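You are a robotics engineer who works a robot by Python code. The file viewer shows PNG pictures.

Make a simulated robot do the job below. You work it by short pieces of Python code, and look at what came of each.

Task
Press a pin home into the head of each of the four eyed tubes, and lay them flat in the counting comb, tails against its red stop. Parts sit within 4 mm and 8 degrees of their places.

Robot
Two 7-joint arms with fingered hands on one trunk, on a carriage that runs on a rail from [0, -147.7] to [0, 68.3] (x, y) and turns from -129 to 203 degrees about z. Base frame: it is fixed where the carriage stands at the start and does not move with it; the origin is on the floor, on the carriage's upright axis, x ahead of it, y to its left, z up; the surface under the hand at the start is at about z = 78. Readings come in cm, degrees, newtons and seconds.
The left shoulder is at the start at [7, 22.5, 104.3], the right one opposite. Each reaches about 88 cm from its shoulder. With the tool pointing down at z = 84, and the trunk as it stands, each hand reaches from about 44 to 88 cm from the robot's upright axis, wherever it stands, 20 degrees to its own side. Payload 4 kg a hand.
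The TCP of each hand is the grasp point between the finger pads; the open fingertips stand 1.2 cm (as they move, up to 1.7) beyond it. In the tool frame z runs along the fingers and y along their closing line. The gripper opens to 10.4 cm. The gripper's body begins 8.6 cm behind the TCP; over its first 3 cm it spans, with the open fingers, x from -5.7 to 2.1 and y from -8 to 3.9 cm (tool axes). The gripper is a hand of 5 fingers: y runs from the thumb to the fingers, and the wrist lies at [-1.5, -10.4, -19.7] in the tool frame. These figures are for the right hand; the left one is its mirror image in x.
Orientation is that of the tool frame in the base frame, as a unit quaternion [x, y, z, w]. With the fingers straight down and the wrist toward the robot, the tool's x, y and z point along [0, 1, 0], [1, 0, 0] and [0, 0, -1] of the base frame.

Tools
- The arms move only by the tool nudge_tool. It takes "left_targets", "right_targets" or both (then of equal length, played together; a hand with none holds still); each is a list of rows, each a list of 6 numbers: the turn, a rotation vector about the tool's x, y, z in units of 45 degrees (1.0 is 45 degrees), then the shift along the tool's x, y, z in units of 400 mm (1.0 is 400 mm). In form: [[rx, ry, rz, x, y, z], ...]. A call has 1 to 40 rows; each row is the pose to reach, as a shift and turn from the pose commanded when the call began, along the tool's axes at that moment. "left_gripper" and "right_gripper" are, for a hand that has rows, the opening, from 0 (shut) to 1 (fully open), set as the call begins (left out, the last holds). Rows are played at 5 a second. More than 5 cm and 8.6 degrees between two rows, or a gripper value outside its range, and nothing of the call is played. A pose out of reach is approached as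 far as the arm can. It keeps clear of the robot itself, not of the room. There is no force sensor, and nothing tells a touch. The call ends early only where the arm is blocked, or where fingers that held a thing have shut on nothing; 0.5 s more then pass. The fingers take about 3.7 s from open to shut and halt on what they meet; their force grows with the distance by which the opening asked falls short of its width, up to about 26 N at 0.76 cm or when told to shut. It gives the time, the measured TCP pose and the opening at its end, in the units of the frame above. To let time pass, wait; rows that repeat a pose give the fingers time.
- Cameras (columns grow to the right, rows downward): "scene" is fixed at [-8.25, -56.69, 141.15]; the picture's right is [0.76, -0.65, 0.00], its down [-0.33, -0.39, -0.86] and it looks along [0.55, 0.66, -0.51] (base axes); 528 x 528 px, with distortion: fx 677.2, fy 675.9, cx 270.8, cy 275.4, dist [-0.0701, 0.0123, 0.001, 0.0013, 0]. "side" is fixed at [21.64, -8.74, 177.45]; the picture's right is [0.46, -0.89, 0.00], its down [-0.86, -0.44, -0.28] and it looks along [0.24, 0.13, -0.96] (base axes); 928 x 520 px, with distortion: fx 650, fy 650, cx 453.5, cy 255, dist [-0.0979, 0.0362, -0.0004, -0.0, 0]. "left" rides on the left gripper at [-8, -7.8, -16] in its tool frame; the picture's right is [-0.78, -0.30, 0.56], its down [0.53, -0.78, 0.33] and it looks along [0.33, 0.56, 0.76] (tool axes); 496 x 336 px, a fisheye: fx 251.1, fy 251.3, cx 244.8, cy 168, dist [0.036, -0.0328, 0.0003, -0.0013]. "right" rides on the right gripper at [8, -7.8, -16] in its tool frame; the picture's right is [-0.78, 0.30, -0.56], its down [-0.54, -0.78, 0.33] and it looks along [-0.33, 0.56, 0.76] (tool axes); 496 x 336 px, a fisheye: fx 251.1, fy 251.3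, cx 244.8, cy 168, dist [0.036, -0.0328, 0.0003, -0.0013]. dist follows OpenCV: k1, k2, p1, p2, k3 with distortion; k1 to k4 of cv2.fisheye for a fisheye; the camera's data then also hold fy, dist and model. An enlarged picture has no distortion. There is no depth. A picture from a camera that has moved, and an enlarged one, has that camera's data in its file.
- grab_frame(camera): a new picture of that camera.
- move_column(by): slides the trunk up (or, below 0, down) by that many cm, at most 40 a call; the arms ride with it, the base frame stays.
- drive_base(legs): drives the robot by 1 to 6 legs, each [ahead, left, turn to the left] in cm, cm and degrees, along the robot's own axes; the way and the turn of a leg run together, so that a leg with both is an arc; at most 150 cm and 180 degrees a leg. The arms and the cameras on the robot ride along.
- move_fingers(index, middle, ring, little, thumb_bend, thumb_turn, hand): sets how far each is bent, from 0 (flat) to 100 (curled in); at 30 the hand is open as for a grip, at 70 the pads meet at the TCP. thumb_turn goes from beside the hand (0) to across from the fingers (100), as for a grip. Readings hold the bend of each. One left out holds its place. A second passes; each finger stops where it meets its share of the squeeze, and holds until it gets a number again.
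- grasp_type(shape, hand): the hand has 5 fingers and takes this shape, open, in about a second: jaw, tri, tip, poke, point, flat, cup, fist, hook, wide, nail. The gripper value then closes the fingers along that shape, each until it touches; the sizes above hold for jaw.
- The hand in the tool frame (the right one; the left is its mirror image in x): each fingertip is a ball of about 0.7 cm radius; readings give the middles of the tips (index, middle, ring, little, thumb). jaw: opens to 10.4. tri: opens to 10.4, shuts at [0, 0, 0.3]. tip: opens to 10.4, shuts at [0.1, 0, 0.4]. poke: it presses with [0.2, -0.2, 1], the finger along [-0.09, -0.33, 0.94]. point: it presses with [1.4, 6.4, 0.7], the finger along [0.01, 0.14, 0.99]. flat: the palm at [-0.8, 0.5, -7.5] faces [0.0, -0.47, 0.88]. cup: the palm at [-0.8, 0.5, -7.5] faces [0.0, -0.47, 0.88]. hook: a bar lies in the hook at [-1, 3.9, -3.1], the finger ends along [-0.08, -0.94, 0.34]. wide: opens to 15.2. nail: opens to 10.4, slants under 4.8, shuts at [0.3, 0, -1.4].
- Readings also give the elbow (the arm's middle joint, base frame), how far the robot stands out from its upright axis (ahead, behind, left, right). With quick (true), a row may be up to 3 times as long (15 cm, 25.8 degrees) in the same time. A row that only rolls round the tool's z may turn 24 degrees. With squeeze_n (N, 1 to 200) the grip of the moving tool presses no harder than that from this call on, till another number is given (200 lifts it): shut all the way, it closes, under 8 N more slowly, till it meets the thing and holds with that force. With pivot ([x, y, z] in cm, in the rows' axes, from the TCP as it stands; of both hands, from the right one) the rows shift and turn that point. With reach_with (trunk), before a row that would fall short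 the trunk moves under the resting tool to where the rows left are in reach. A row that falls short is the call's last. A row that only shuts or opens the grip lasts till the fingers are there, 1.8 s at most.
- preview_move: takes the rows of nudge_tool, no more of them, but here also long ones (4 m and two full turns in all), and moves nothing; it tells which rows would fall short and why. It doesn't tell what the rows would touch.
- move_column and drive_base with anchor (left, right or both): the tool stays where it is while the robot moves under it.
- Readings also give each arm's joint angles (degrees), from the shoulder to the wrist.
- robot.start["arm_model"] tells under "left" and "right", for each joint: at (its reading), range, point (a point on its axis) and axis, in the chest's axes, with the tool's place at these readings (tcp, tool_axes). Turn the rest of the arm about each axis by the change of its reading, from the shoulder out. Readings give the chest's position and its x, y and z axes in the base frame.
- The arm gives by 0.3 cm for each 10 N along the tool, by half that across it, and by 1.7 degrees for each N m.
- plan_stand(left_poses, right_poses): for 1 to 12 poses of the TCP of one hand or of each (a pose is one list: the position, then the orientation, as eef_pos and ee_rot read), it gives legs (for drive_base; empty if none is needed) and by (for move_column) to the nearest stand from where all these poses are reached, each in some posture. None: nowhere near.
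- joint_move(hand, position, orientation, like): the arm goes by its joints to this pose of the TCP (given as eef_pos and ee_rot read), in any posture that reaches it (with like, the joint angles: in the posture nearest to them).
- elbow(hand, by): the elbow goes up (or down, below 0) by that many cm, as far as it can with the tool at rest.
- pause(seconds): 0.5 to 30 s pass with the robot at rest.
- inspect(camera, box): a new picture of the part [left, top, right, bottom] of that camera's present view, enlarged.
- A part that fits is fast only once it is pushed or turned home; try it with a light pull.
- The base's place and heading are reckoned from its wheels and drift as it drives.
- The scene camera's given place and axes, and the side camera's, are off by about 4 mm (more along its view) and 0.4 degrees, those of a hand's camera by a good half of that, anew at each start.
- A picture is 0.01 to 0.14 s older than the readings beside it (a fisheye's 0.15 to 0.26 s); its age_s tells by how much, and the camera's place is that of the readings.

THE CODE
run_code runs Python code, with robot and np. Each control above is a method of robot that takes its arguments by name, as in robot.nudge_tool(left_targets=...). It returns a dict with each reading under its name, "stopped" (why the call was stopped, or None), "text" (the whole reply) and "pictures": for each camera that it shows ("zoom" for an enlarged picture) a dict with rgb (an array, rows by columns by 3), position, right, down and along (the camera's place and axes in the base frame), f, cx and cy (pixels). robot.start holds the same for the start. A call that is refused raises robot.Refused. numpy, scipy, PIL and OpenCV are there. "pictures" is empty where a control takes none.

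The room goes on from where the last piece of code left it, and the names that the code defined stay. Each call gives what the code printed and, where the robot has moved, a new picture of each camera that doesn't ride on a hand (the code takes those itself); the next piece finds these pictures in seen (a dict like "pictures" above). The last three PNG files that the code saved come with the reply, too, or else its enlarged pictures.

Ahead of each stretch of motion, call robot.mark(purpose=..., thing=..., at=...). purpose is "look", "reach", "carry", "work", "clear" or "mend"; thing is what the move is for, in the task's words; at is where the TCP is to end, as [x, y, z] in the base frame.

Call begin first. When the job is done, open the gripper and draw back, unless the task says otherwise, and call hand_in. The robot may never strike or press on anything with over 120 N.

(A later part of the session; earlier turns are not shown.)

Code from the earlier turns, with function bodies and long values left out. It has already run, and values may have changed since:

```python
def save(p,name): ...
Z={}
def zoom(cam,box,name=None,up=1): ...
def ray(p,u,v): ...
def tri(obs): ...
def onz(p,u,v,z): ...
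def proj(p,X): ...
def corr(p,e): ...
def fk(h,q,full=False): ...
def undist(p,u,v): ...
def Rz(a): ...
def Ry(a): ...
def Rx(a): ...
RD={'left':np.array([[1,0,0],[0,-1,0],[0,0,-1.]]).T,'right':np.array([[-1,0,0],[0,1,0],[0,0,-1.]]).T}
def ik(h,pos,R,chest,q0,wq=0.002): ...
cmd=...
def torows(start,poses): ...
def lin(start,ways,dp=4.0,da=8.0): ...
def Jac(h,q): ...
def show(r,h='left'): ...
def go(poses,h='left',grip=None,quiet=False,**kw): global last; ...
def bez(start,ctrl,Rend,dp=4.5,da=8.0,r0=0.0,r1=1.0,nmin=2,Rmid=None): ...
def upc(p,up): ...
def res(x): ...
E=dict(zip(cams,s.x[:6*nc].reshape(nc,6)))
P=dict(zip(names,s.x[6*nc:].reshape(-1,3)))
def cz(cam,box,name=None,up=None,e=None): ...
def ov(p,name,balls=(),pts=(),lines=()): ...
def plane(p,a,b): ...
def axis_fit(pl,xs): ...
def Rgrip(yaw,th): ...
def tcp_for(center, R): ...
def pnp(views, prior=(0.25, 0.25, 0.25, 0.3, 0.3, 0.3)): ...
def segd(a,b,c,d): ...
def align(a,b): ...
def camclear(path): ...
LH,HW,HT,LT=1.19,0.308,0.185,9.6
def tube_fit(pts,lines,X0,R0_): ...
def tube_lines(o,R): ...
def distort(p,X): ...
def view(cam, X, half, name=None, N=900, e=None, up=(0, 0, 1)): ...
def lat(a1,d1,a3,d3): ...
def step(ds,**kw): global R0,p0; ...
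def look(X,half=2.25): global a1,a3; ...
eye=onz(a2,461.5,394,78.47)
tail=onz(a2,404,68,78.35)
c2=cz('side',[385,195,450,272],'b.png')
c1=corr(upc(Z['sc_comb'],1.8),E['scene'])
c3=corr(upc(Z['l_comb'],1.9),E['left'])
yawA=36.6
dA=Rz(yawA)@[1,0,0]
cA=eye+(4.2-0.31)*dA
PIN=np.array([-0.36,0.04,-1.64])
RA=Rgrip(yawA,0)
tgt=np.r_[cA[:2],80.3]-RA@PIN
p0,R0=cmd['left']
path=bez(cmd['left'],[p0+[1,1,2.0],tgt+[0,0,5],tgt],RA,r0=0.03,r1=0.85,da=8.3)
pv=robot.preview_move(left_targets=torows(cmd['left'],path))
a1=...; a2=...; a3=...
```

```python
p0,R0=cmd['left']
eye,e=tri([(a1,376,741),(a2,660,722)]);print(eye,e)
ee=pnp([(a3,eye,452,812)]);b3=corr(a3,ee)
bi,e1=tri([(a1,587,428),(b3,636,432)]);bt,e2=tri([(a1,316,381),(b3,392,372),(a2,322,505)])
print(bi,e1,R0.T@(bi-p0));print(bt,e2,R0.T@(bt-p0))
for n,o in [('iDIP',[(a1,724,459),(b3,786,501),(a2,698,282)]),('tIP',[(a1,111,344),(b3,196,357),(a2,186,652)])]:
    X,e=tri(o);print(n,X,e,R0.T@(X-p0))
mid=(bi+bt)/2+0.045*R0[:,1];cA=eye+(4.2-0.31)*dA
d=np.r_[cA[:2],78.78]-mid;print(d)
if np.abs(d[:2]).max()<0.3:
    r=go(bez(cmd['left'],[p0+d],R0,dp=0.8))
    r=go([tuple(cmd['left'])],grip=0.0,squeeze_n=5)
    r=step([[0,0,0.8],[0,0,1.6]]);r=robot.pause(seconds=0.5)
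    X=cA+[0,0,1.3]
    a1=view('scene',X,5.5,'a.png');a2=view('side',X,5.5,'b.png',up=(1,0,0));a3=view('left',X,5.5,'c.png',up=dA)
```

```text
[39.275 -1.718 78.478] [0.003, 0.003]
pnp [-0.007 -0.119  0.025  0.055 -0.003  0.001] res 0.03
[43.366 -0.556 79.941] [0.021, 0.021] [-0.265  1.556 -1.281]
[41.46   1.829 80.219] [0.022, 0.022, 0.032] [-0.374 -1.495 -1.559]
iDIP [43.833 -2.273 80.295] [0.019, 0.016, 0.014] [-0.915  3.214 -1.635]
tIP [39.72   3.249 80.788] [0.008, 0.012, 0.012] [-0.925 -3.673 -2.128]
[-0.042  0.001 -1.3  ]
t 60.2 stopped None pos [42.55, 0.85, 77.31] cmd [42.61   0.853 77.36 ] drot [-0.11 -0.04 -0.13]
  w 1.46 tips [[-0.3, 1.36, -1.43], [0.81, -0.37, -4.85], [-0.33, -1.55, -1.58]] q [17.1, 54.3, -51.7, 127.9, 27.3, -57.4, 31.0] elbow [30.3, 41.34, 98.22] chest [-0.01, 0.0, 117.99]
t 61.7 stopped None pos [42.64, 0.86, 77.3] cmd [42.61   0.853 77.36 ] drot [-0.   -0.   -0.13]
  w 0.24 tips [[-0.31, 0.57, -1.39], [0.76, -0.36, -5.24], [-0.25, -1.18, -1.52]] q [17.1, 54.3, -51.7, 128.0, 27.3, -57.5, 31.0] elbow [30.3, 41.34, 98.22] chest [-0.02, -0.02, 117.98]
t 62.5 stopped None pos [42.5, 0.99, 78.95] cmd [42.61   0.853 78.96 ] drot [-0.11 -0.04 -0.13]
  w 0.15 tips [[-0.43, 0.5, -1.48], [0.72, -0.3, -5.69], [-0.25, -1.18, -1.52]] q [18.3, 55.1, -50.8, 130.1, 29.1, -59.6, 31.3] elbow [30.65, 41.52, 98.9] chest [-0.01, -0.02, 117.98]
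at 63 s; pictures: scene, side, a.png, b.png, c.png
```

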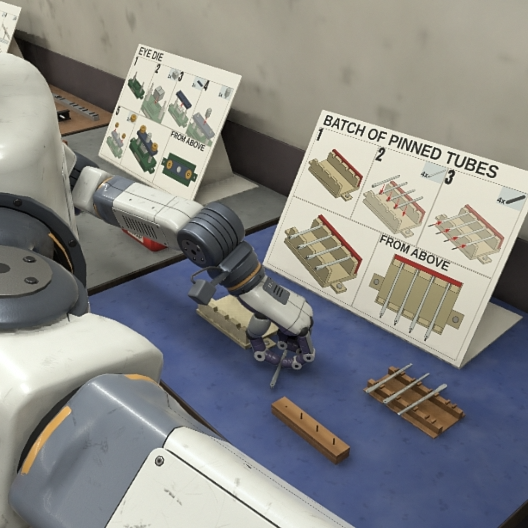

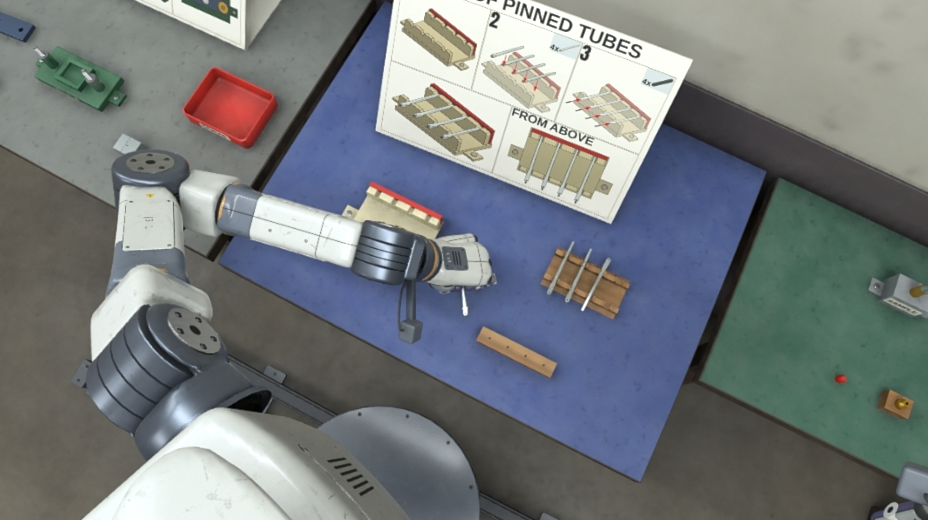

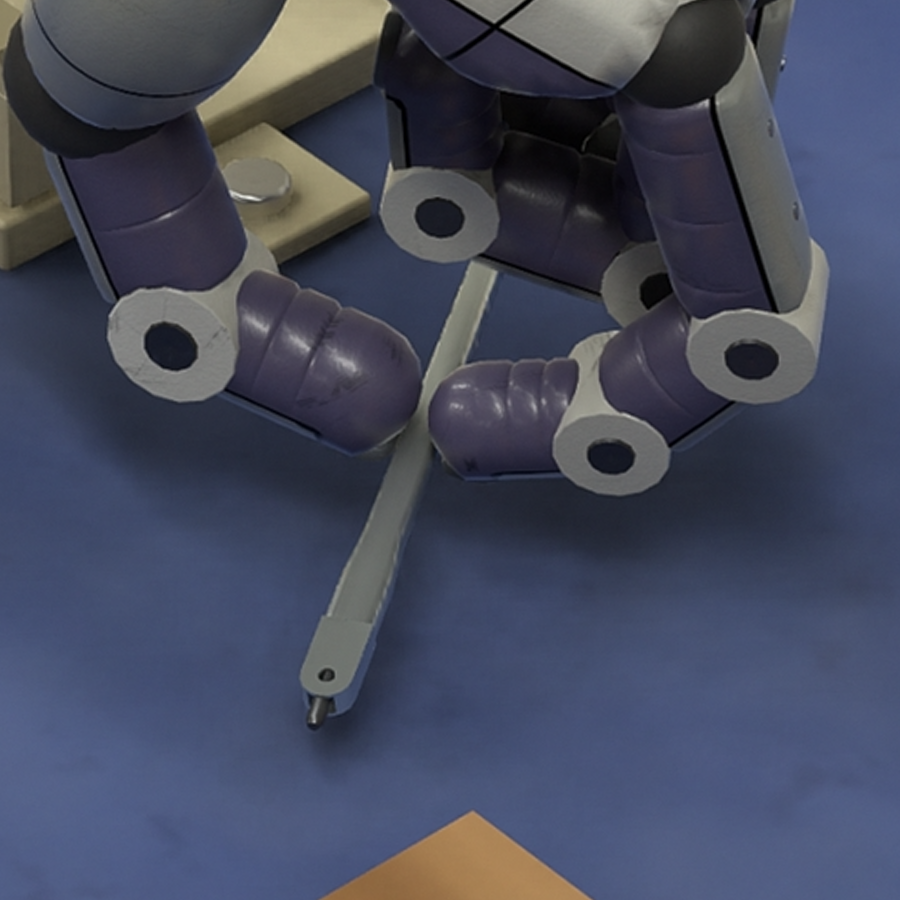

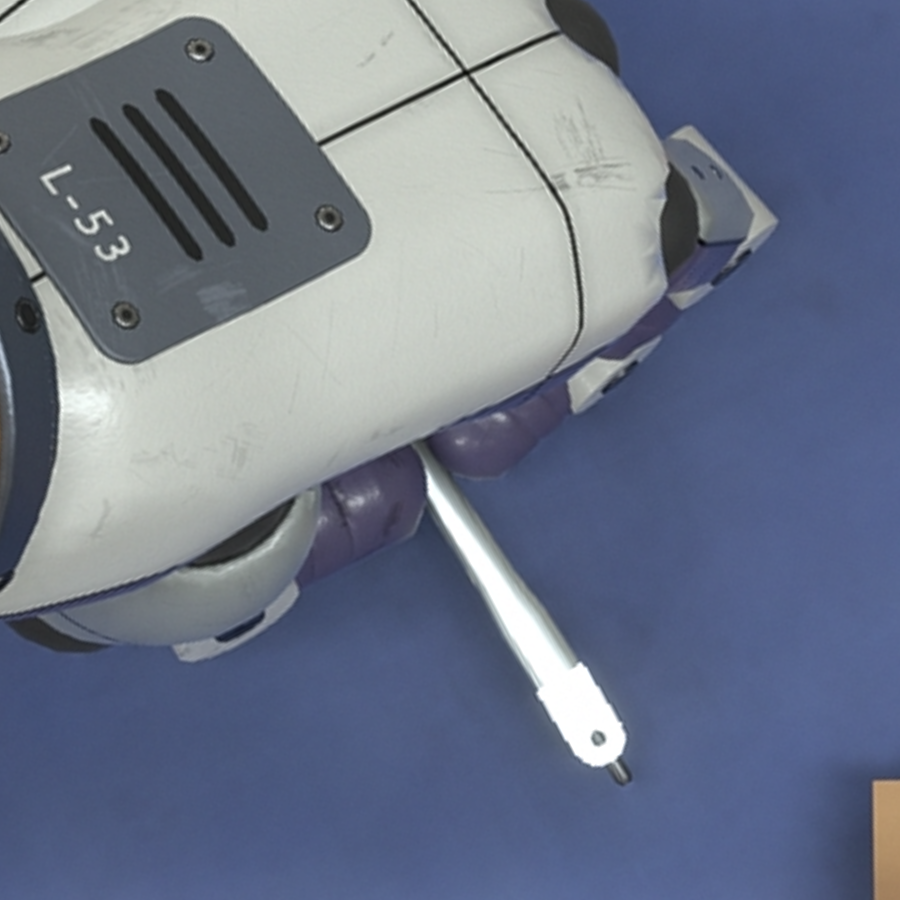

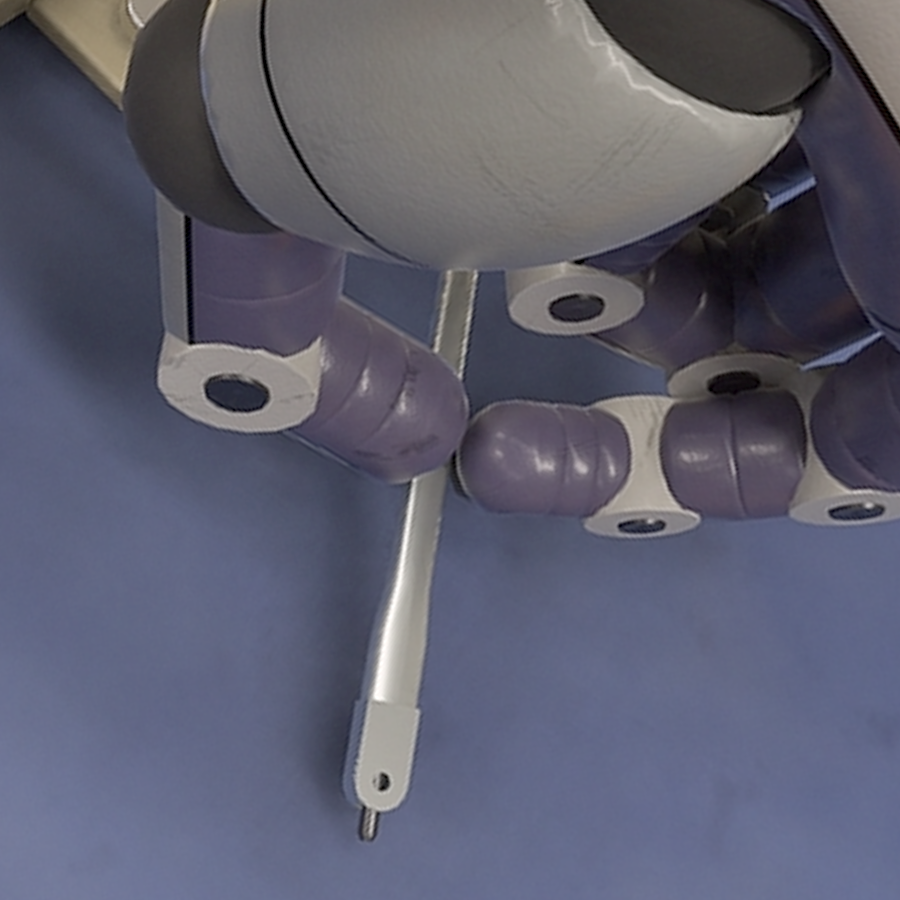

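```python
p0,R0=cmd['left']
eye,e=tri([(a1,326,675),(a2,598,738)]);print(eye,e)
iD,_=tri([(a1,611,455),(a2,621,376)]);tI,_=tri([(a1,171,347),(a2,240,627)])
b3=corr(a3,pnp([(a3,eye,381,781),(a3,iD,641,525),(a3,tI,238,394)]))
o,Rt=tube_fit([(a1,(HW,0,-HT),326,675),(a2,(HW,0,-HT),598,738),(b3,(HW,0,-HT),381,781),(b3,(LH,HW,-HT),420,709),(b3,(LH,-HW,-HT),369,700),(a1,(LH,HW,-HT),371,623),(a1,(LH,-HW,-HT),323,616)],
   [(a1,482,270),(a1,407,470),(b3,459,280),(b3,425,500),(a2,448,500)],p0+R0@[-4.5,0,-0.8],R0)
Hh=R0.T@(o-p0);Th=R0.T@Rt
def rep(Th): print('in hand: yaw %.1f droop %.1f roll %.1f'%(np.degrees(np.arcsin(Th[1,0])),-np.degrees(np.arcsin(Th[2,0])),np.degrees(np.arctan2(Th[2,1],Th[2,2]))))
print(Hh);rep(Th)
SL=[19.735,16.735,13.735,10.735];ZC=80.76+HT;XS=49.92
Rl=RD['left']@Th.T
tgt=np.array([XS-LT-0.45,SL[0],ZC+1.2])-Rl@Hh;print(tgt)
path=bez(cmd['left'],[p0+[0,0,4.5],tgt+[0,-2,2.5],tgt],Rl,dp=3,da=6)
print(np.round([p+R@Hh for p,R in path],1).tolist())
pv=robot.preview_move(left_targets=torows(cmd['left'],path));print(pv['text'])
if 'every row is in reach' in pv['text']:
    robot.mark(purpose='carry',thing='first pinned tube to the comb',at=list(map(float,tgt+[0.4,0,-1.2])))
    r=go(path);r=robot.pause(seconds=0.5)
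    X=np.array([45,SL[0],ZC+0.8])
    a1=view('scene',X,6,'a.png');a2=view('side',X,6,'b.png',up=(1,0,0));a3=view('left',X,6,'c.png',up=(1,0,0))
```

```text
[38.885 -1.158 79.264] [0.003, 0.003]
pnp [-0.115 -0.124 -0.097  0.099  0.176  0.003] res 0.93
fit res [ 0.003  0.004  0.014  0.014  0.009  0.004 -0.004 -0.003  0.004 -0.017  0.003 -0.012 -0.004  0.006  0.001  0.015  0.014 -0.017 -0.022]
[-4.478 -0.6   -0.077]
in hand: yaw 4.0 droop 11.5 roll -6.3
[44.274 19.563 81.148]
[[38.6, -1.2, 79.6], [38.6, -0.6, 80.4], [38.6, 0.7, 81.3], [38.7, 2.7, 82.1], [38.9, 5.3, 82.8], [39.1, 8.4, 83.2], [39.3, 11.6, 83.4], [39.5, 14.5, 83.3], [39.7, 16.8, 83.1], [39.8, 18.4, 82.7], [39.8, 19.3, 82.4], [39.9, 19.7, 82.1]]
every row is in reach
left fingertips at the last pose, as now bent (base frame): [[44.2, 18.9, 82.5], [46.2, 19.4, 86.6], [47.9, 19.8, 87.0], [49.2, 19.8, 87.2], [44.2, 20.5, 82.8]]
t 65.9 stopped None pos [44.24, 19.62, 81.13] cmd [44.274 19.563 81.148] drot [-0.12  0.23  0.28]
  w 0.12 tips [[-0.43, 0.5, -1.48], [0.72, -0.3, -5.69], [-0.25, -1.18, -1.52]] q [21.3, 84.0, -48.4, 113.4, 105.1, -52.3, -47.7] elbow [28.46, 49.43, 113.66] chest [-0.0, -0.01, 117.98]
at 66 s; pictures: scene, side, a.png, b.png, c.png
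```

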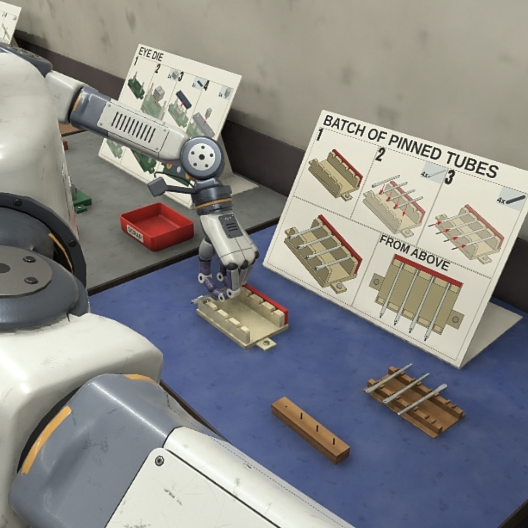

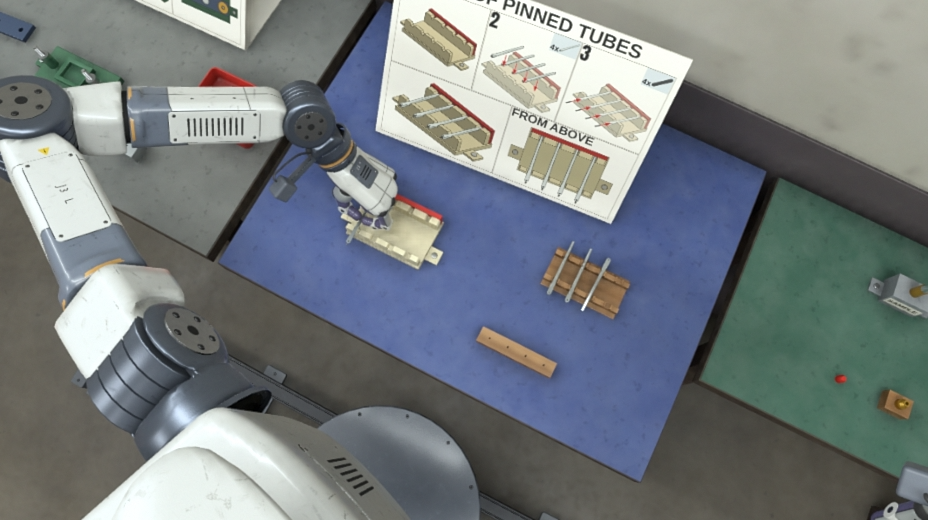

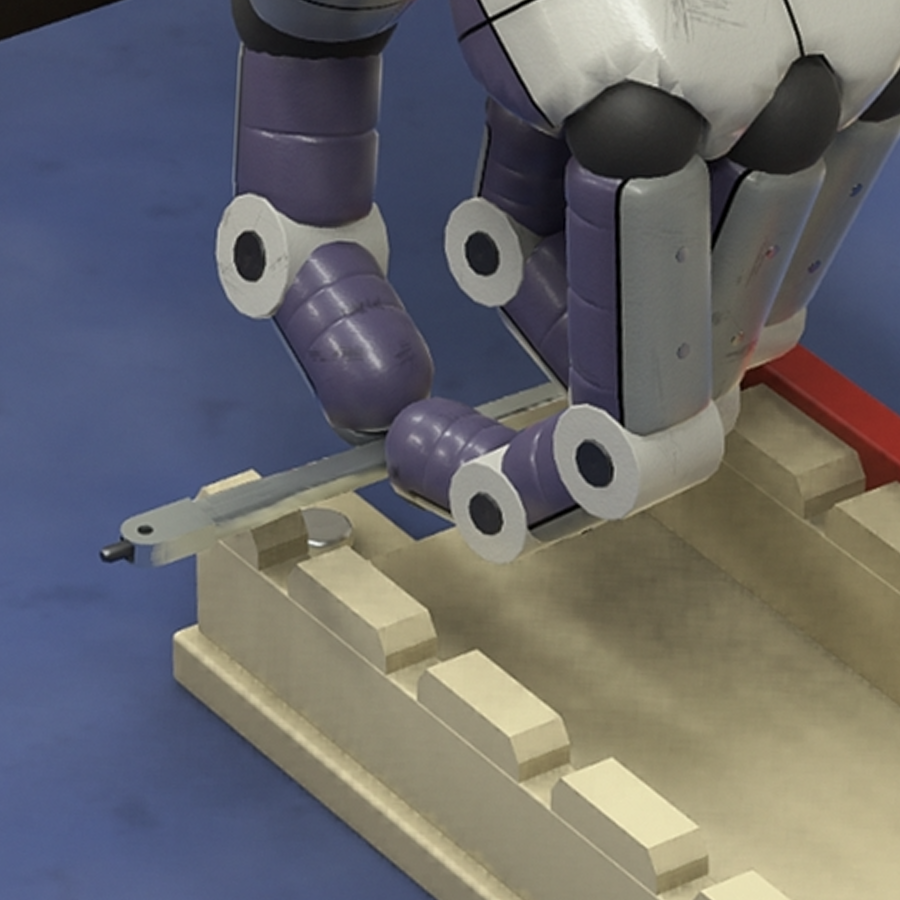

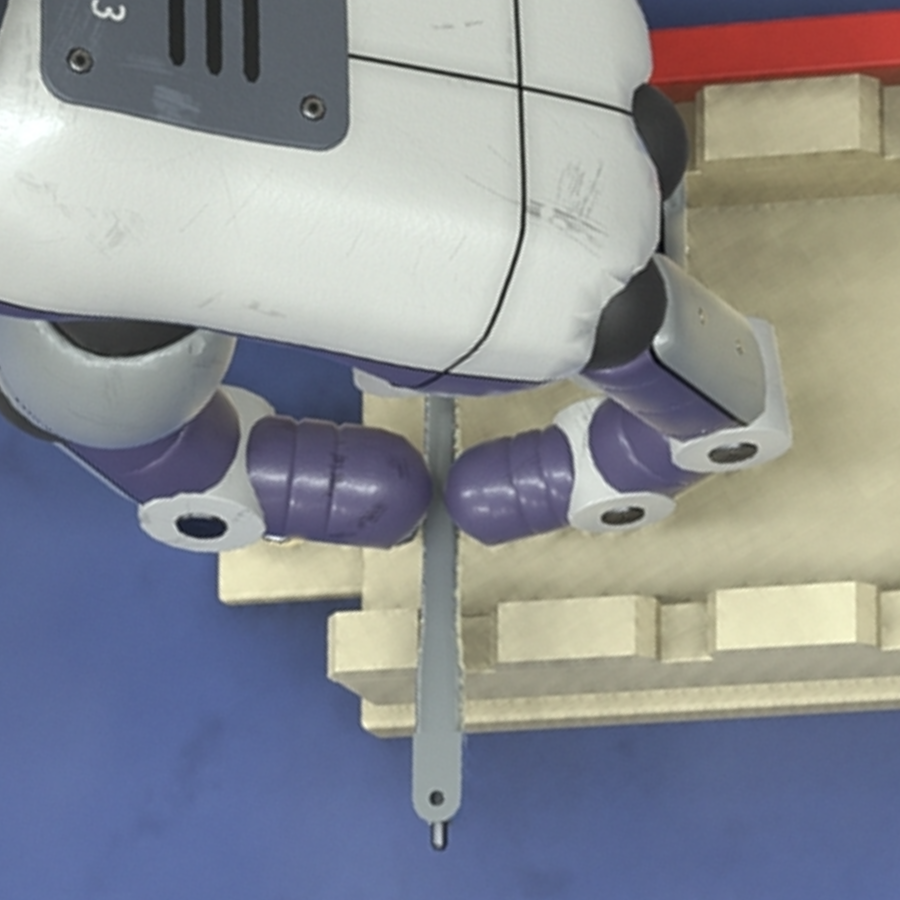

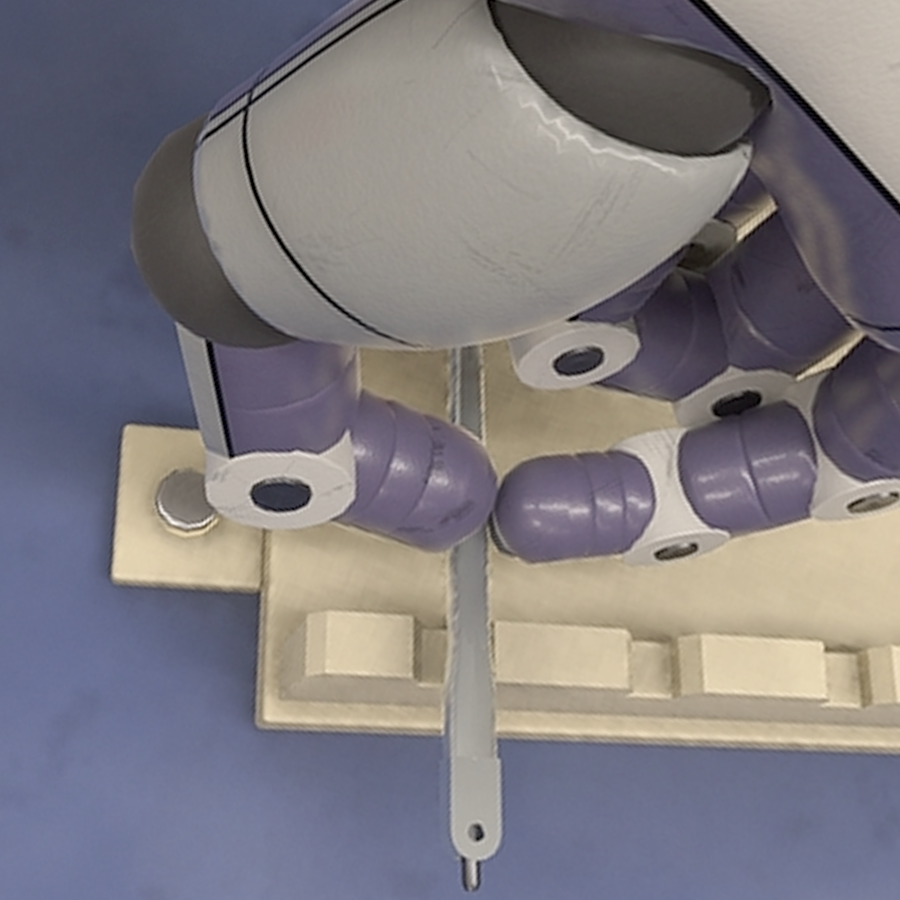

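```python
p0,R0=cmd['left']
V=[]
for n,s_,d_,h_ in [('t2FL',(300,566),(498,662),(495,683)),('t2BR',(426,607),(635,595),(628,628)),('t2FR',(381,628),(635,654),(631,688)),('t3FL',(427,668),(716,649),(703,692)),('t3BL',(474,649),(716,590),(700,634)),('t3FR',(512,737),(857,642),(828,700)),
   ('eye',(145,529),(436,798),(476,831)),('iDIP',(485,513),(622,515),(675,550)),('tIP',(249,257),(201,524),(281,494)),('mDIP',(482,253),None,(578,360))]:
    if d_ is None: continue
    X,e=tri([(a1,*s_),(a2,*d_)]);print(n,X,e);V.append((a3,X,*h_))
b3=corr(a3,pnp(V))
print('t1FR',onz(b3,412,679,V[0][1][2]),'t2FL',onz(b3,495,683,V[0][1][2]),'back t3 FL,FR',onz(a2,705,147,81.27),onz(a2,864,138,81.27))
o,Rt=tube_fit([(a1,(HW,0,-HT),145,529),(a2,(HW,0,-HT),436,798),(b3,(HW,0,-HT),476,831),(b3,(LH,HW,-HT),501,759),(b3,(LH,-HW,-HT),453,757),(a1,(LH,HW,-HT),217,521),(a1,(LH,-HW,-HT),191,499)],
   [(a1,560,399),(a1,380,459),(b3,465,355),(b3,469,570),(a2,441,405),(a2,439,580)],p0+R0@Hh,R0@Th)
Hh=R0.T@(o-p0);Th=R0.T@Rt;print(o,o+LT*Rt[:,0],Hh);rep(Th);rep(RD['left'].T@Rt)
ov(a2,'b.png',lines=tube_lines(o,Rt));ov(b3,'c.png',lines=tube_lines(o,Rt))
```

```text
t2FL [42.207 19.212 81.223] [0.022, 0.022]
t2BR [42.949 17.31  81.334] [0.012, 0.012]
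t2FR [42.191 17.306 81.293] [0.024, 0.024]
t3FL [42.183 16.214 81.276] [0.007, 0.007]
t3BL [42.958 16.222 81.271] [0.017, 0.017]
t3FR [42.169 14.3   81.28 ] [0.014, 0.014]
eye [40.194 19.778 82.25 ] [0.002, 0.002]
iDIP [43.758 17.14  82.585] [0.006, 0.006]
tIP [43.709 22.551 83.799] [0.019, 0.019]
pnp [-0.198 -0.116 -0.055  0.172 -0.068  0.025] res 2.28
t1FR [42.163 20.325 81.223] t2FL [42.165 19.196 81.223] back t3 FL,FR [49.046 16.315 81.27 ] [48.999 14.13  81.27 ]
fit res [ 0.008  0.     0.007 -0.002  0.02   0.005 -0.012 -0.017 -0.007 -0.016 -0.025  0.001 -0.024 -0.012 -0.017  0.009 -0.005 -0.012  0.015  0.028]
[39.883 19.778 82.078] [49.479 19.807 81.797] [-4.449 -0.633 -0.01 ]
in hand: yaw 4.0 droop 9.8 roll -3.4
in hand: yaw -0.2 droop -1.7 roll 2.9
at 66 s; pictures: b.png, c.png
```

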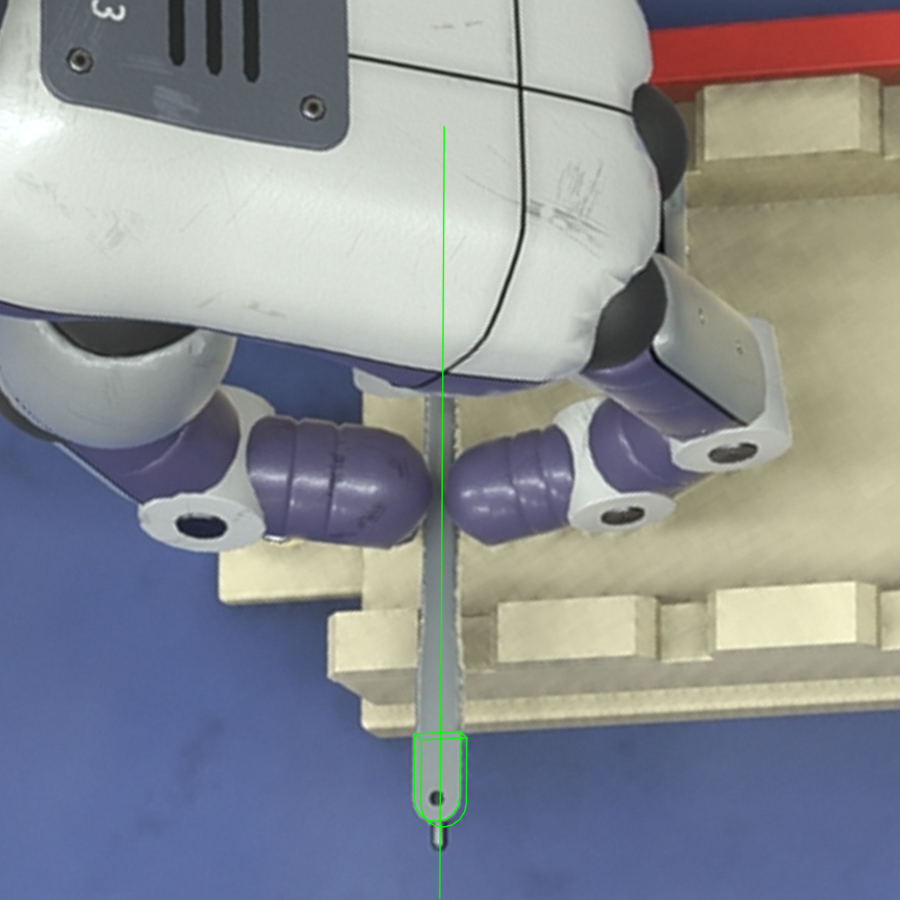

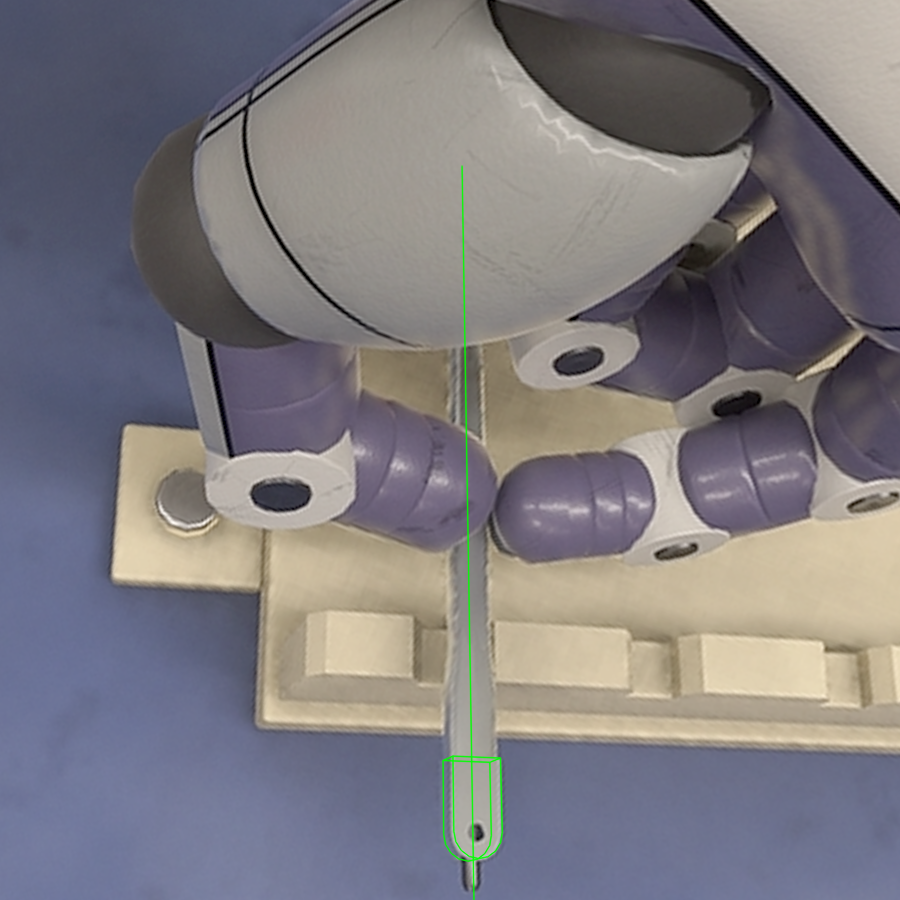

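```python
SL=[19.745,16.745,13.745,10.745]
r=step([[0.08,-0.04,-0.35],[0.17,-0.05,-0.7],[0.22,-0.05,-0.95],[0.36,-0.05,-1.0],[0.52,-0.05,-1.0]]);r=robot.pause(seconds=0.5)
X=np.array([45,SL[0],ZC])
a1=view('scene',X,6,'a.png');a2=view('side',X,6,'b.png',up=(1,0,0));a3=view('left',X,6,'c.png',up=(1,0,0))
```

```text
t 67.6 stopped None pos [44.73, 19.46, 80.11] cmd [44.794 19.513 80.148] drot [0.09 0.14 0.02]
  w 0.03 tips [[-0.41, 0.55, -1.38], [0.72, -0.3, -5.69], [-0.25, -1.18, -1.52]] q [21.4, 82.1, -48.6, 111.6, 104.0, -52.8, -48.0] elbow [28.96, 49.03, 112.93] chest [-0.0, 0.0, 117.98]
at 68 s; pictures: scene, side, a.png, b.png, c.png
```

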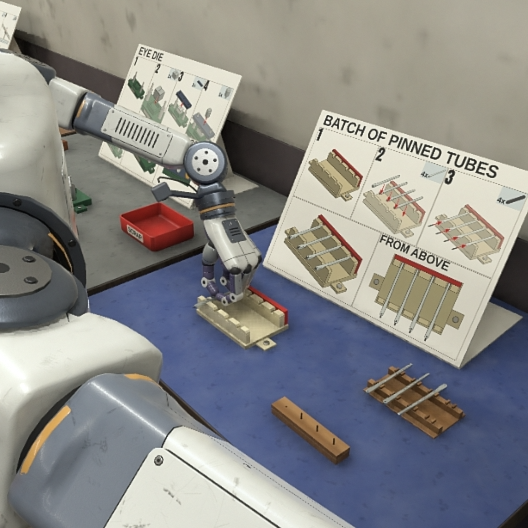

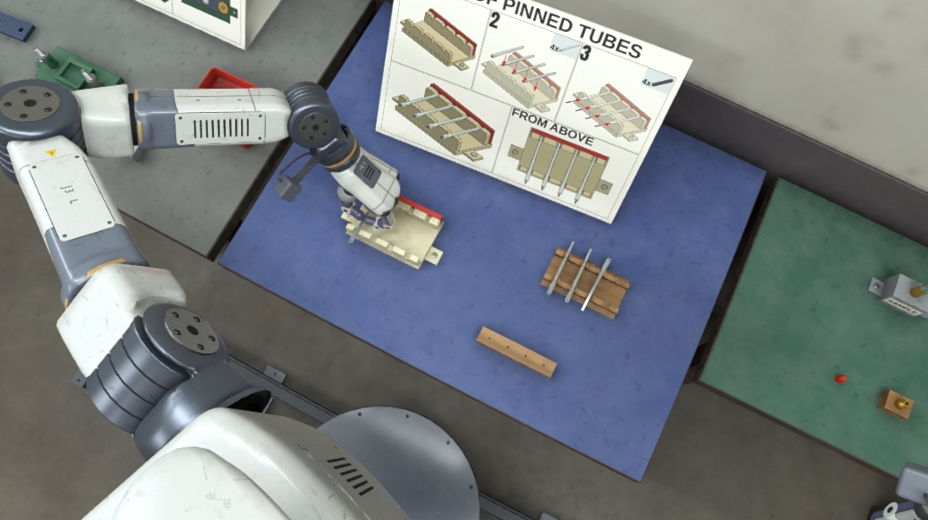

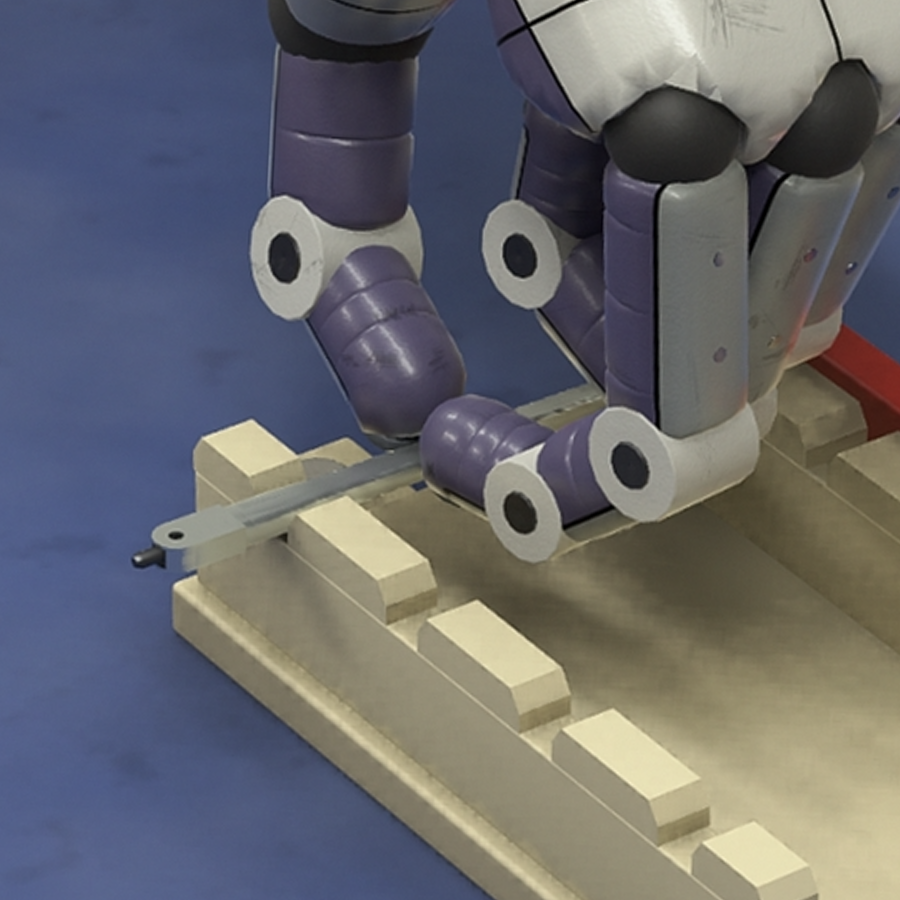

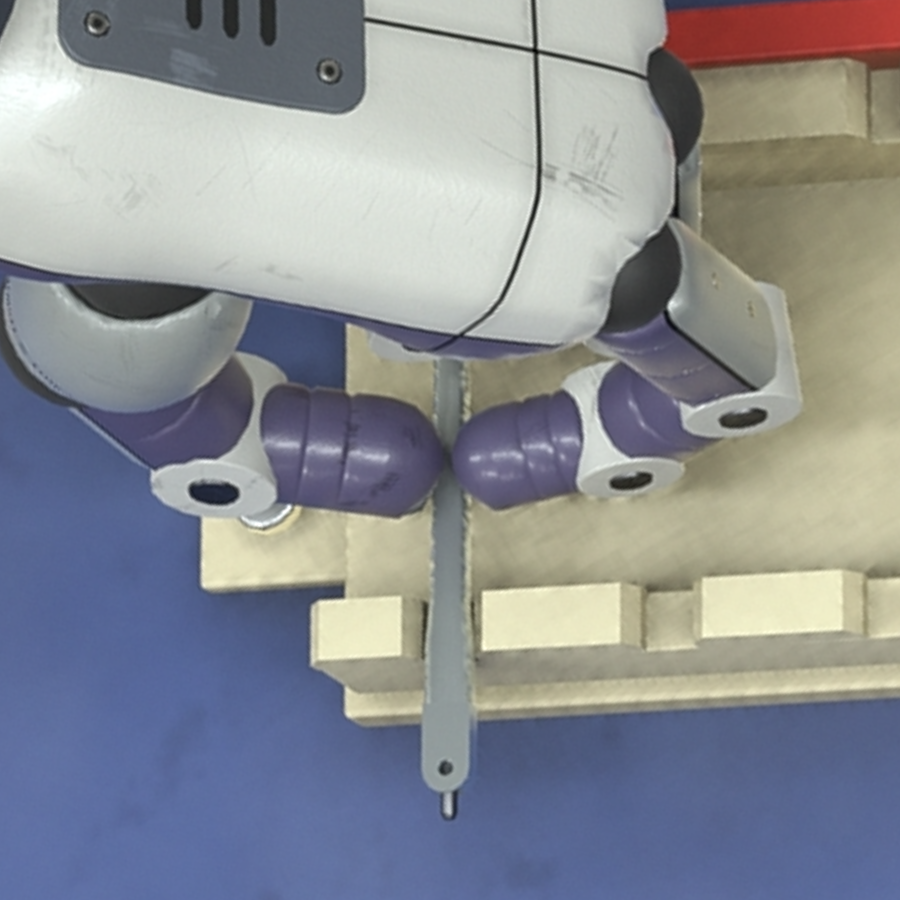

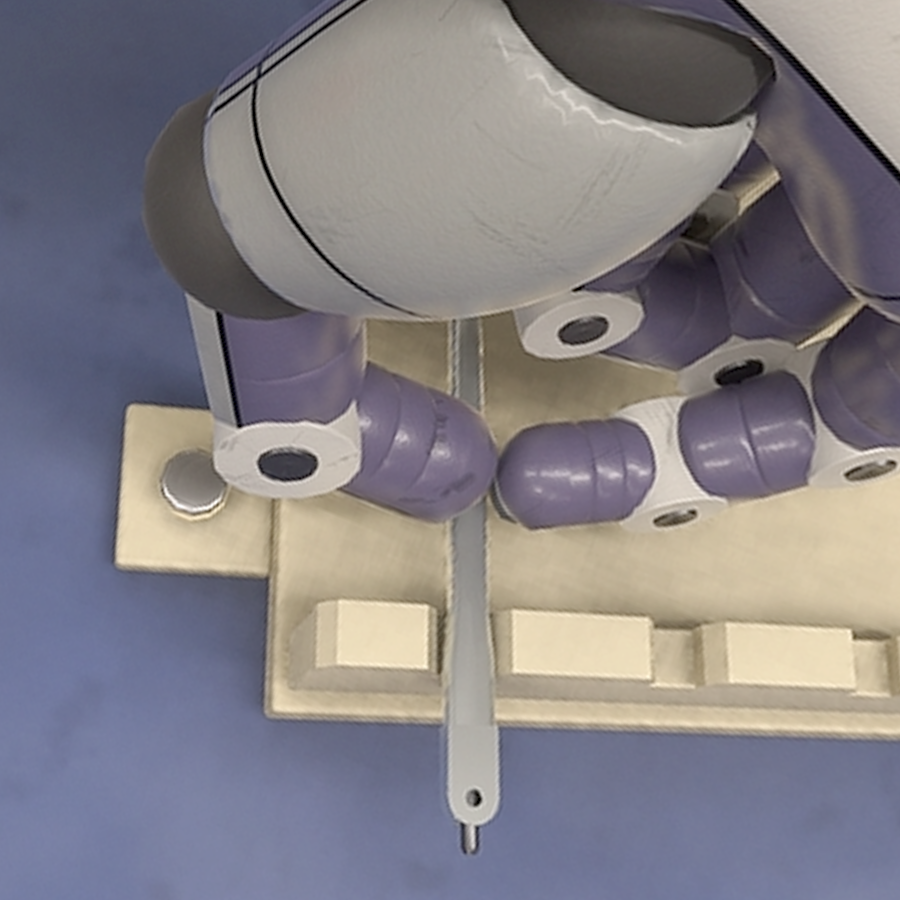

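```python
eye,e=tri([(a1,175,535),(a2,445,767)]);print(eye,e)
if abs(eye[0]-40.63)<0.15 and abs(eye[2]-81.15)<0.2:
    p0,R0=cmd['left']
    robot.mark(purpose='clear',thing='first pinned tube',at=list(map(float,p0+[0,0,1.5])))
    r=go([(p0,R0)],grip=0.14)
    PIN=np.array([-0.33,0.05,-1.48])
    RB=Rx(-5)@Ry(5)@RD['left'];cB=np.array([P['rackeye1'][0]+4.25,-11.235,79.71])
    tgt=cB+[0,0,1.75]-RB@PIN
    path=bez(cmd['left'],[p0+[0,0,4],p0+[0,0,4.5],tgt+[0,0,5],tgt],RB,r0=0.2,r1=0.9)
    print(np.round([p for p,R in path],1).tolist())
    robot.mark(purpose='reach',thing='second eyed tube',at=list(map(float,tgt-[0,0,1.3])))
    r=go(path);r=robot.pause(seconds=0.5)
    k=view('side',[45,15.2,81],7,'d.png',up=(1,0,0))
    X=cB+[0,0,1]
    a1=view('scene',X,5.5,'a.png');a2=view('side',X,5.5,'b.png',up=(1,0,0))
```

```text
[40.635 19.735 81.238] [0.014, 0.014]
t 69.4 stopped None pos [44.77, 19.39, 80.15] cmd [44.794 19.513 80.148] drot [0.11 0.24 0.26]
  w 1.54 tips [[-0.28, 1.55, -1.39], [0.88, -0.32, -4.76], [-0.3, -1.6, -1.47]] q [21.5, 82.1, -48.5, 111.6, 103.9, -52.8, -47.9] elbow [28.96, 49.03, 112.93] chest [-0.0, -0.02, 117.98]
[[44.8, 19.5, 80.6], [44.8, 19.5, 81.2], [44.8, 19.3, 81.9], [45.0, 18.8, 82.5], [45.2, 17.8, 83.1], [45.6, 16.0, 83.6], [46.2, 13.3, 83.9], [47.0, 9.9, 84.0], [48.0, 5.8, 84.0], [49.0, 1.4, 83.8], [50.0, -2.7, 83.3], [50.8, -6.3, 82.7], [51.4, -8.9, 82.0], [51.8, -10.5, 81.2], [51.9, -11.2, 80.5], [52.0, -11.3, 80.0]]
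t 73.0 stopped None pos [51.94, -11.28, 80.0] cmd [ 51.967 -11.316  79.958] drot [ 0.07 -0.06  0.1 ]
  w 1.53 tips [[-0.28, 1.55, -1.39], [0.97, -0.44, -4.71], [-0.3, -1.6, -1.47]] q [42.9, 34.9, -55.5, 91.9, 77.6, -58.4, -30.7] elbow [39.67, 28.71, 97.92] chest [-0.03, 0.2, 118.06]
at 74 s; pictures: scene, side, d.png, a.png, b.png
```

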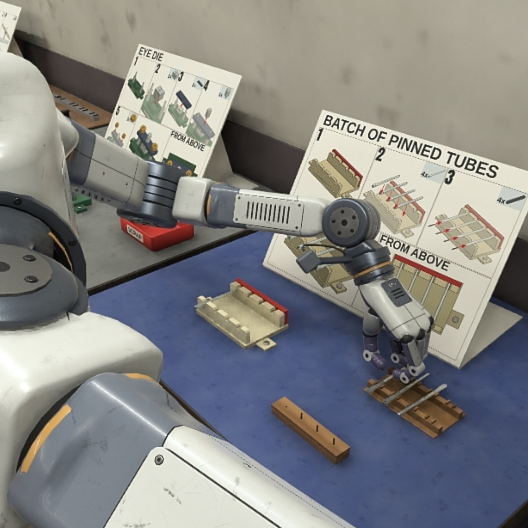

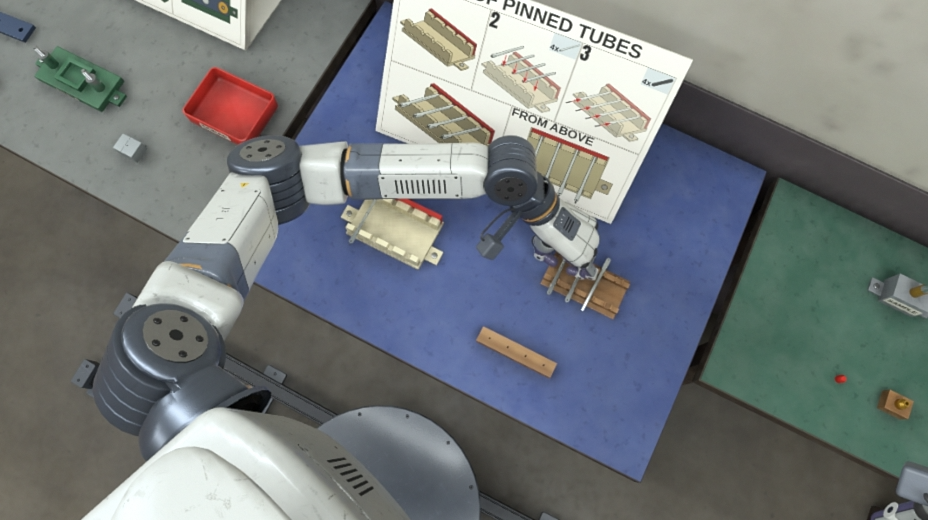

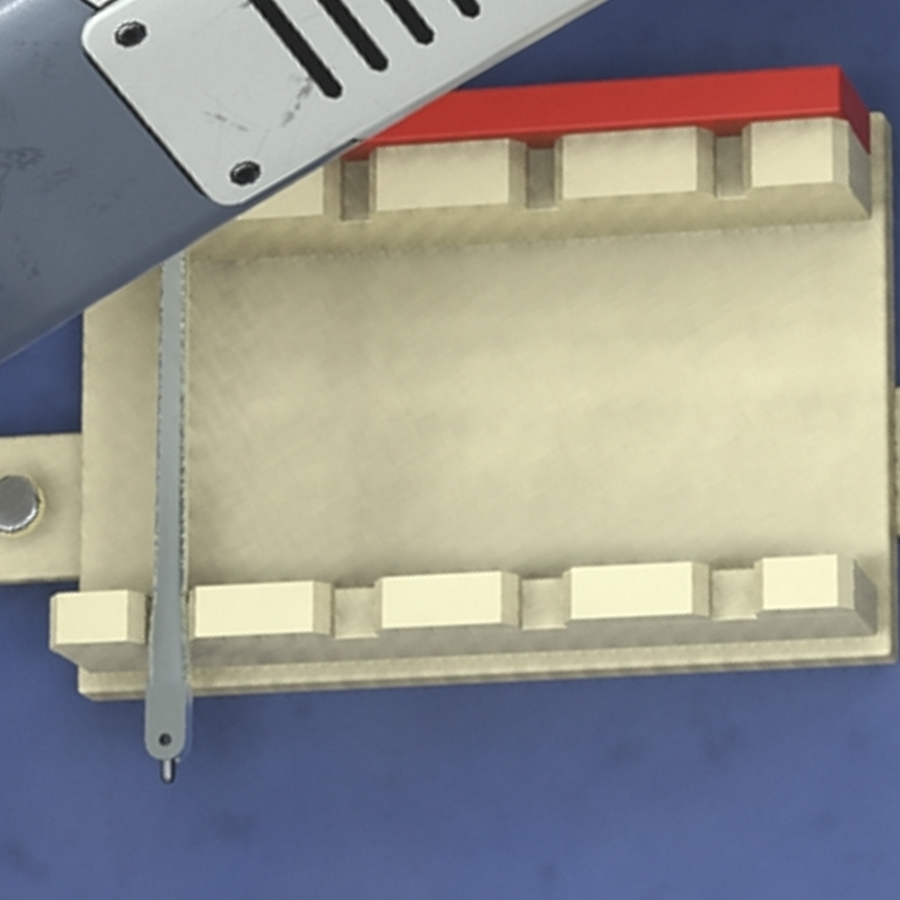

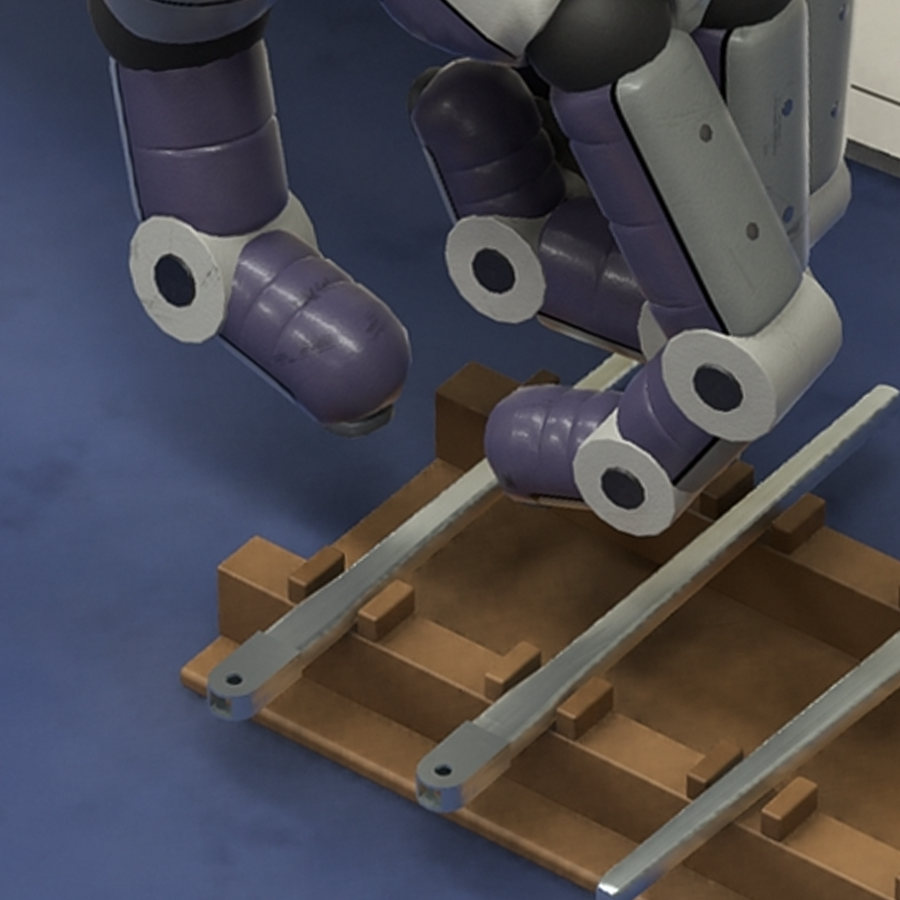

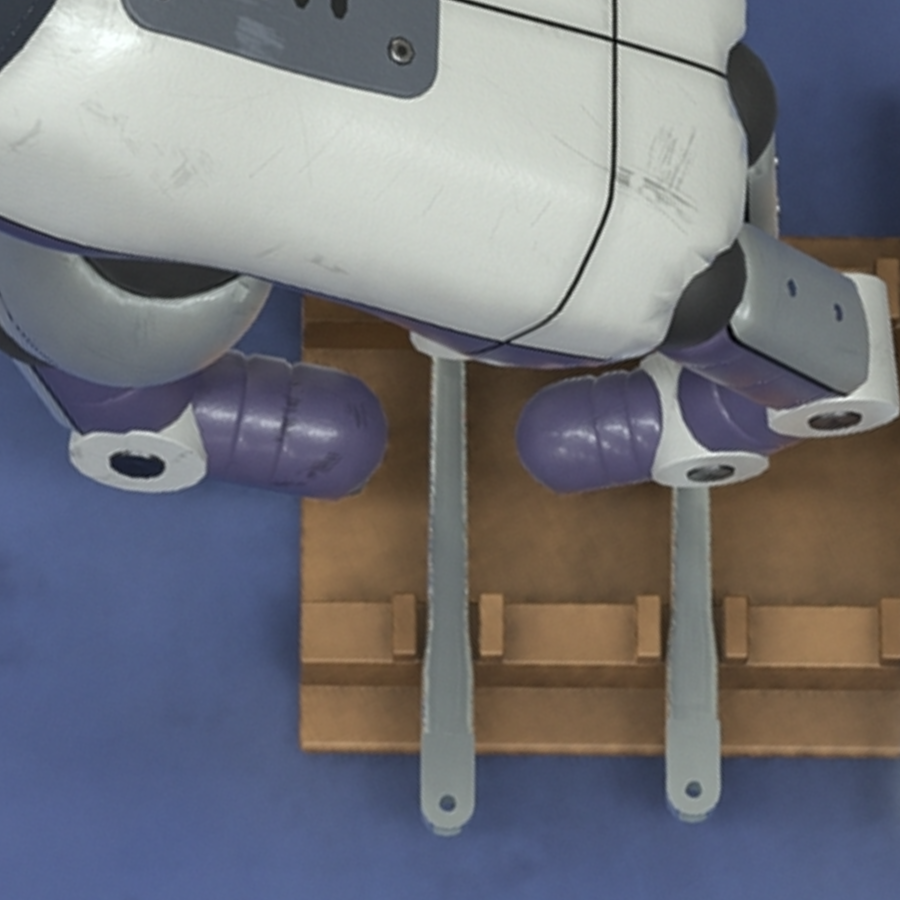

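```python
p0,R0=cmd['left']
F={}
for n,s_,d_ in [('bi',(539,442),(573,436)),('bt',(347,358),(322,434)),('iDIP',(623,487),(710,472)),('tIP',(174,280),(137,464)),('eye1',(233,680),(447,803)),('eye2',(443,770),(693,790))]:
    X,e=tri([(a1,*s_),(a2,*d_)]);F[n]=X;print(n,X,e,R0.T@(X-p0))
a3=view('left',cB+[0,0,1],5.5,up=(1,0,0))
ov(a1,'a.png',balls=[(F['bi'],.68),(F['bt'],.78)]);ov(a3,'c.png',balls=[(F['bi'],.68),(F['bt'],.78)],pts=[F['eye1'],F['eye2'],F['iDIP'],F['tIP']])
```

```text
bi [ 51.659 -12.689  81.618] [0.019, 0.019] [-0.441  1.512 -1.501]
bt [51.742 -9.664 81.407] [0.003, 0.003] [-0.362 -1.52  -1.562]
iDIP [ 51.088 -14.333  82.085] [0.002, 0.002] [-1.038  3.191 -1.773]
tIP [51.175 -7.425 81.921] [0.007, 0.007] [-0.989 -3.706 -2.217]
eye1 [ 47.52  -11.217  79.889] [0.007, 0.007] [-4.425 -0.105  0.447]
eye2 [ 47.706 -14.219  79.914] [0.004, 0.004] [-4.218  2.888  0.667]
at 74 s; pictures: a.png, c.png
```

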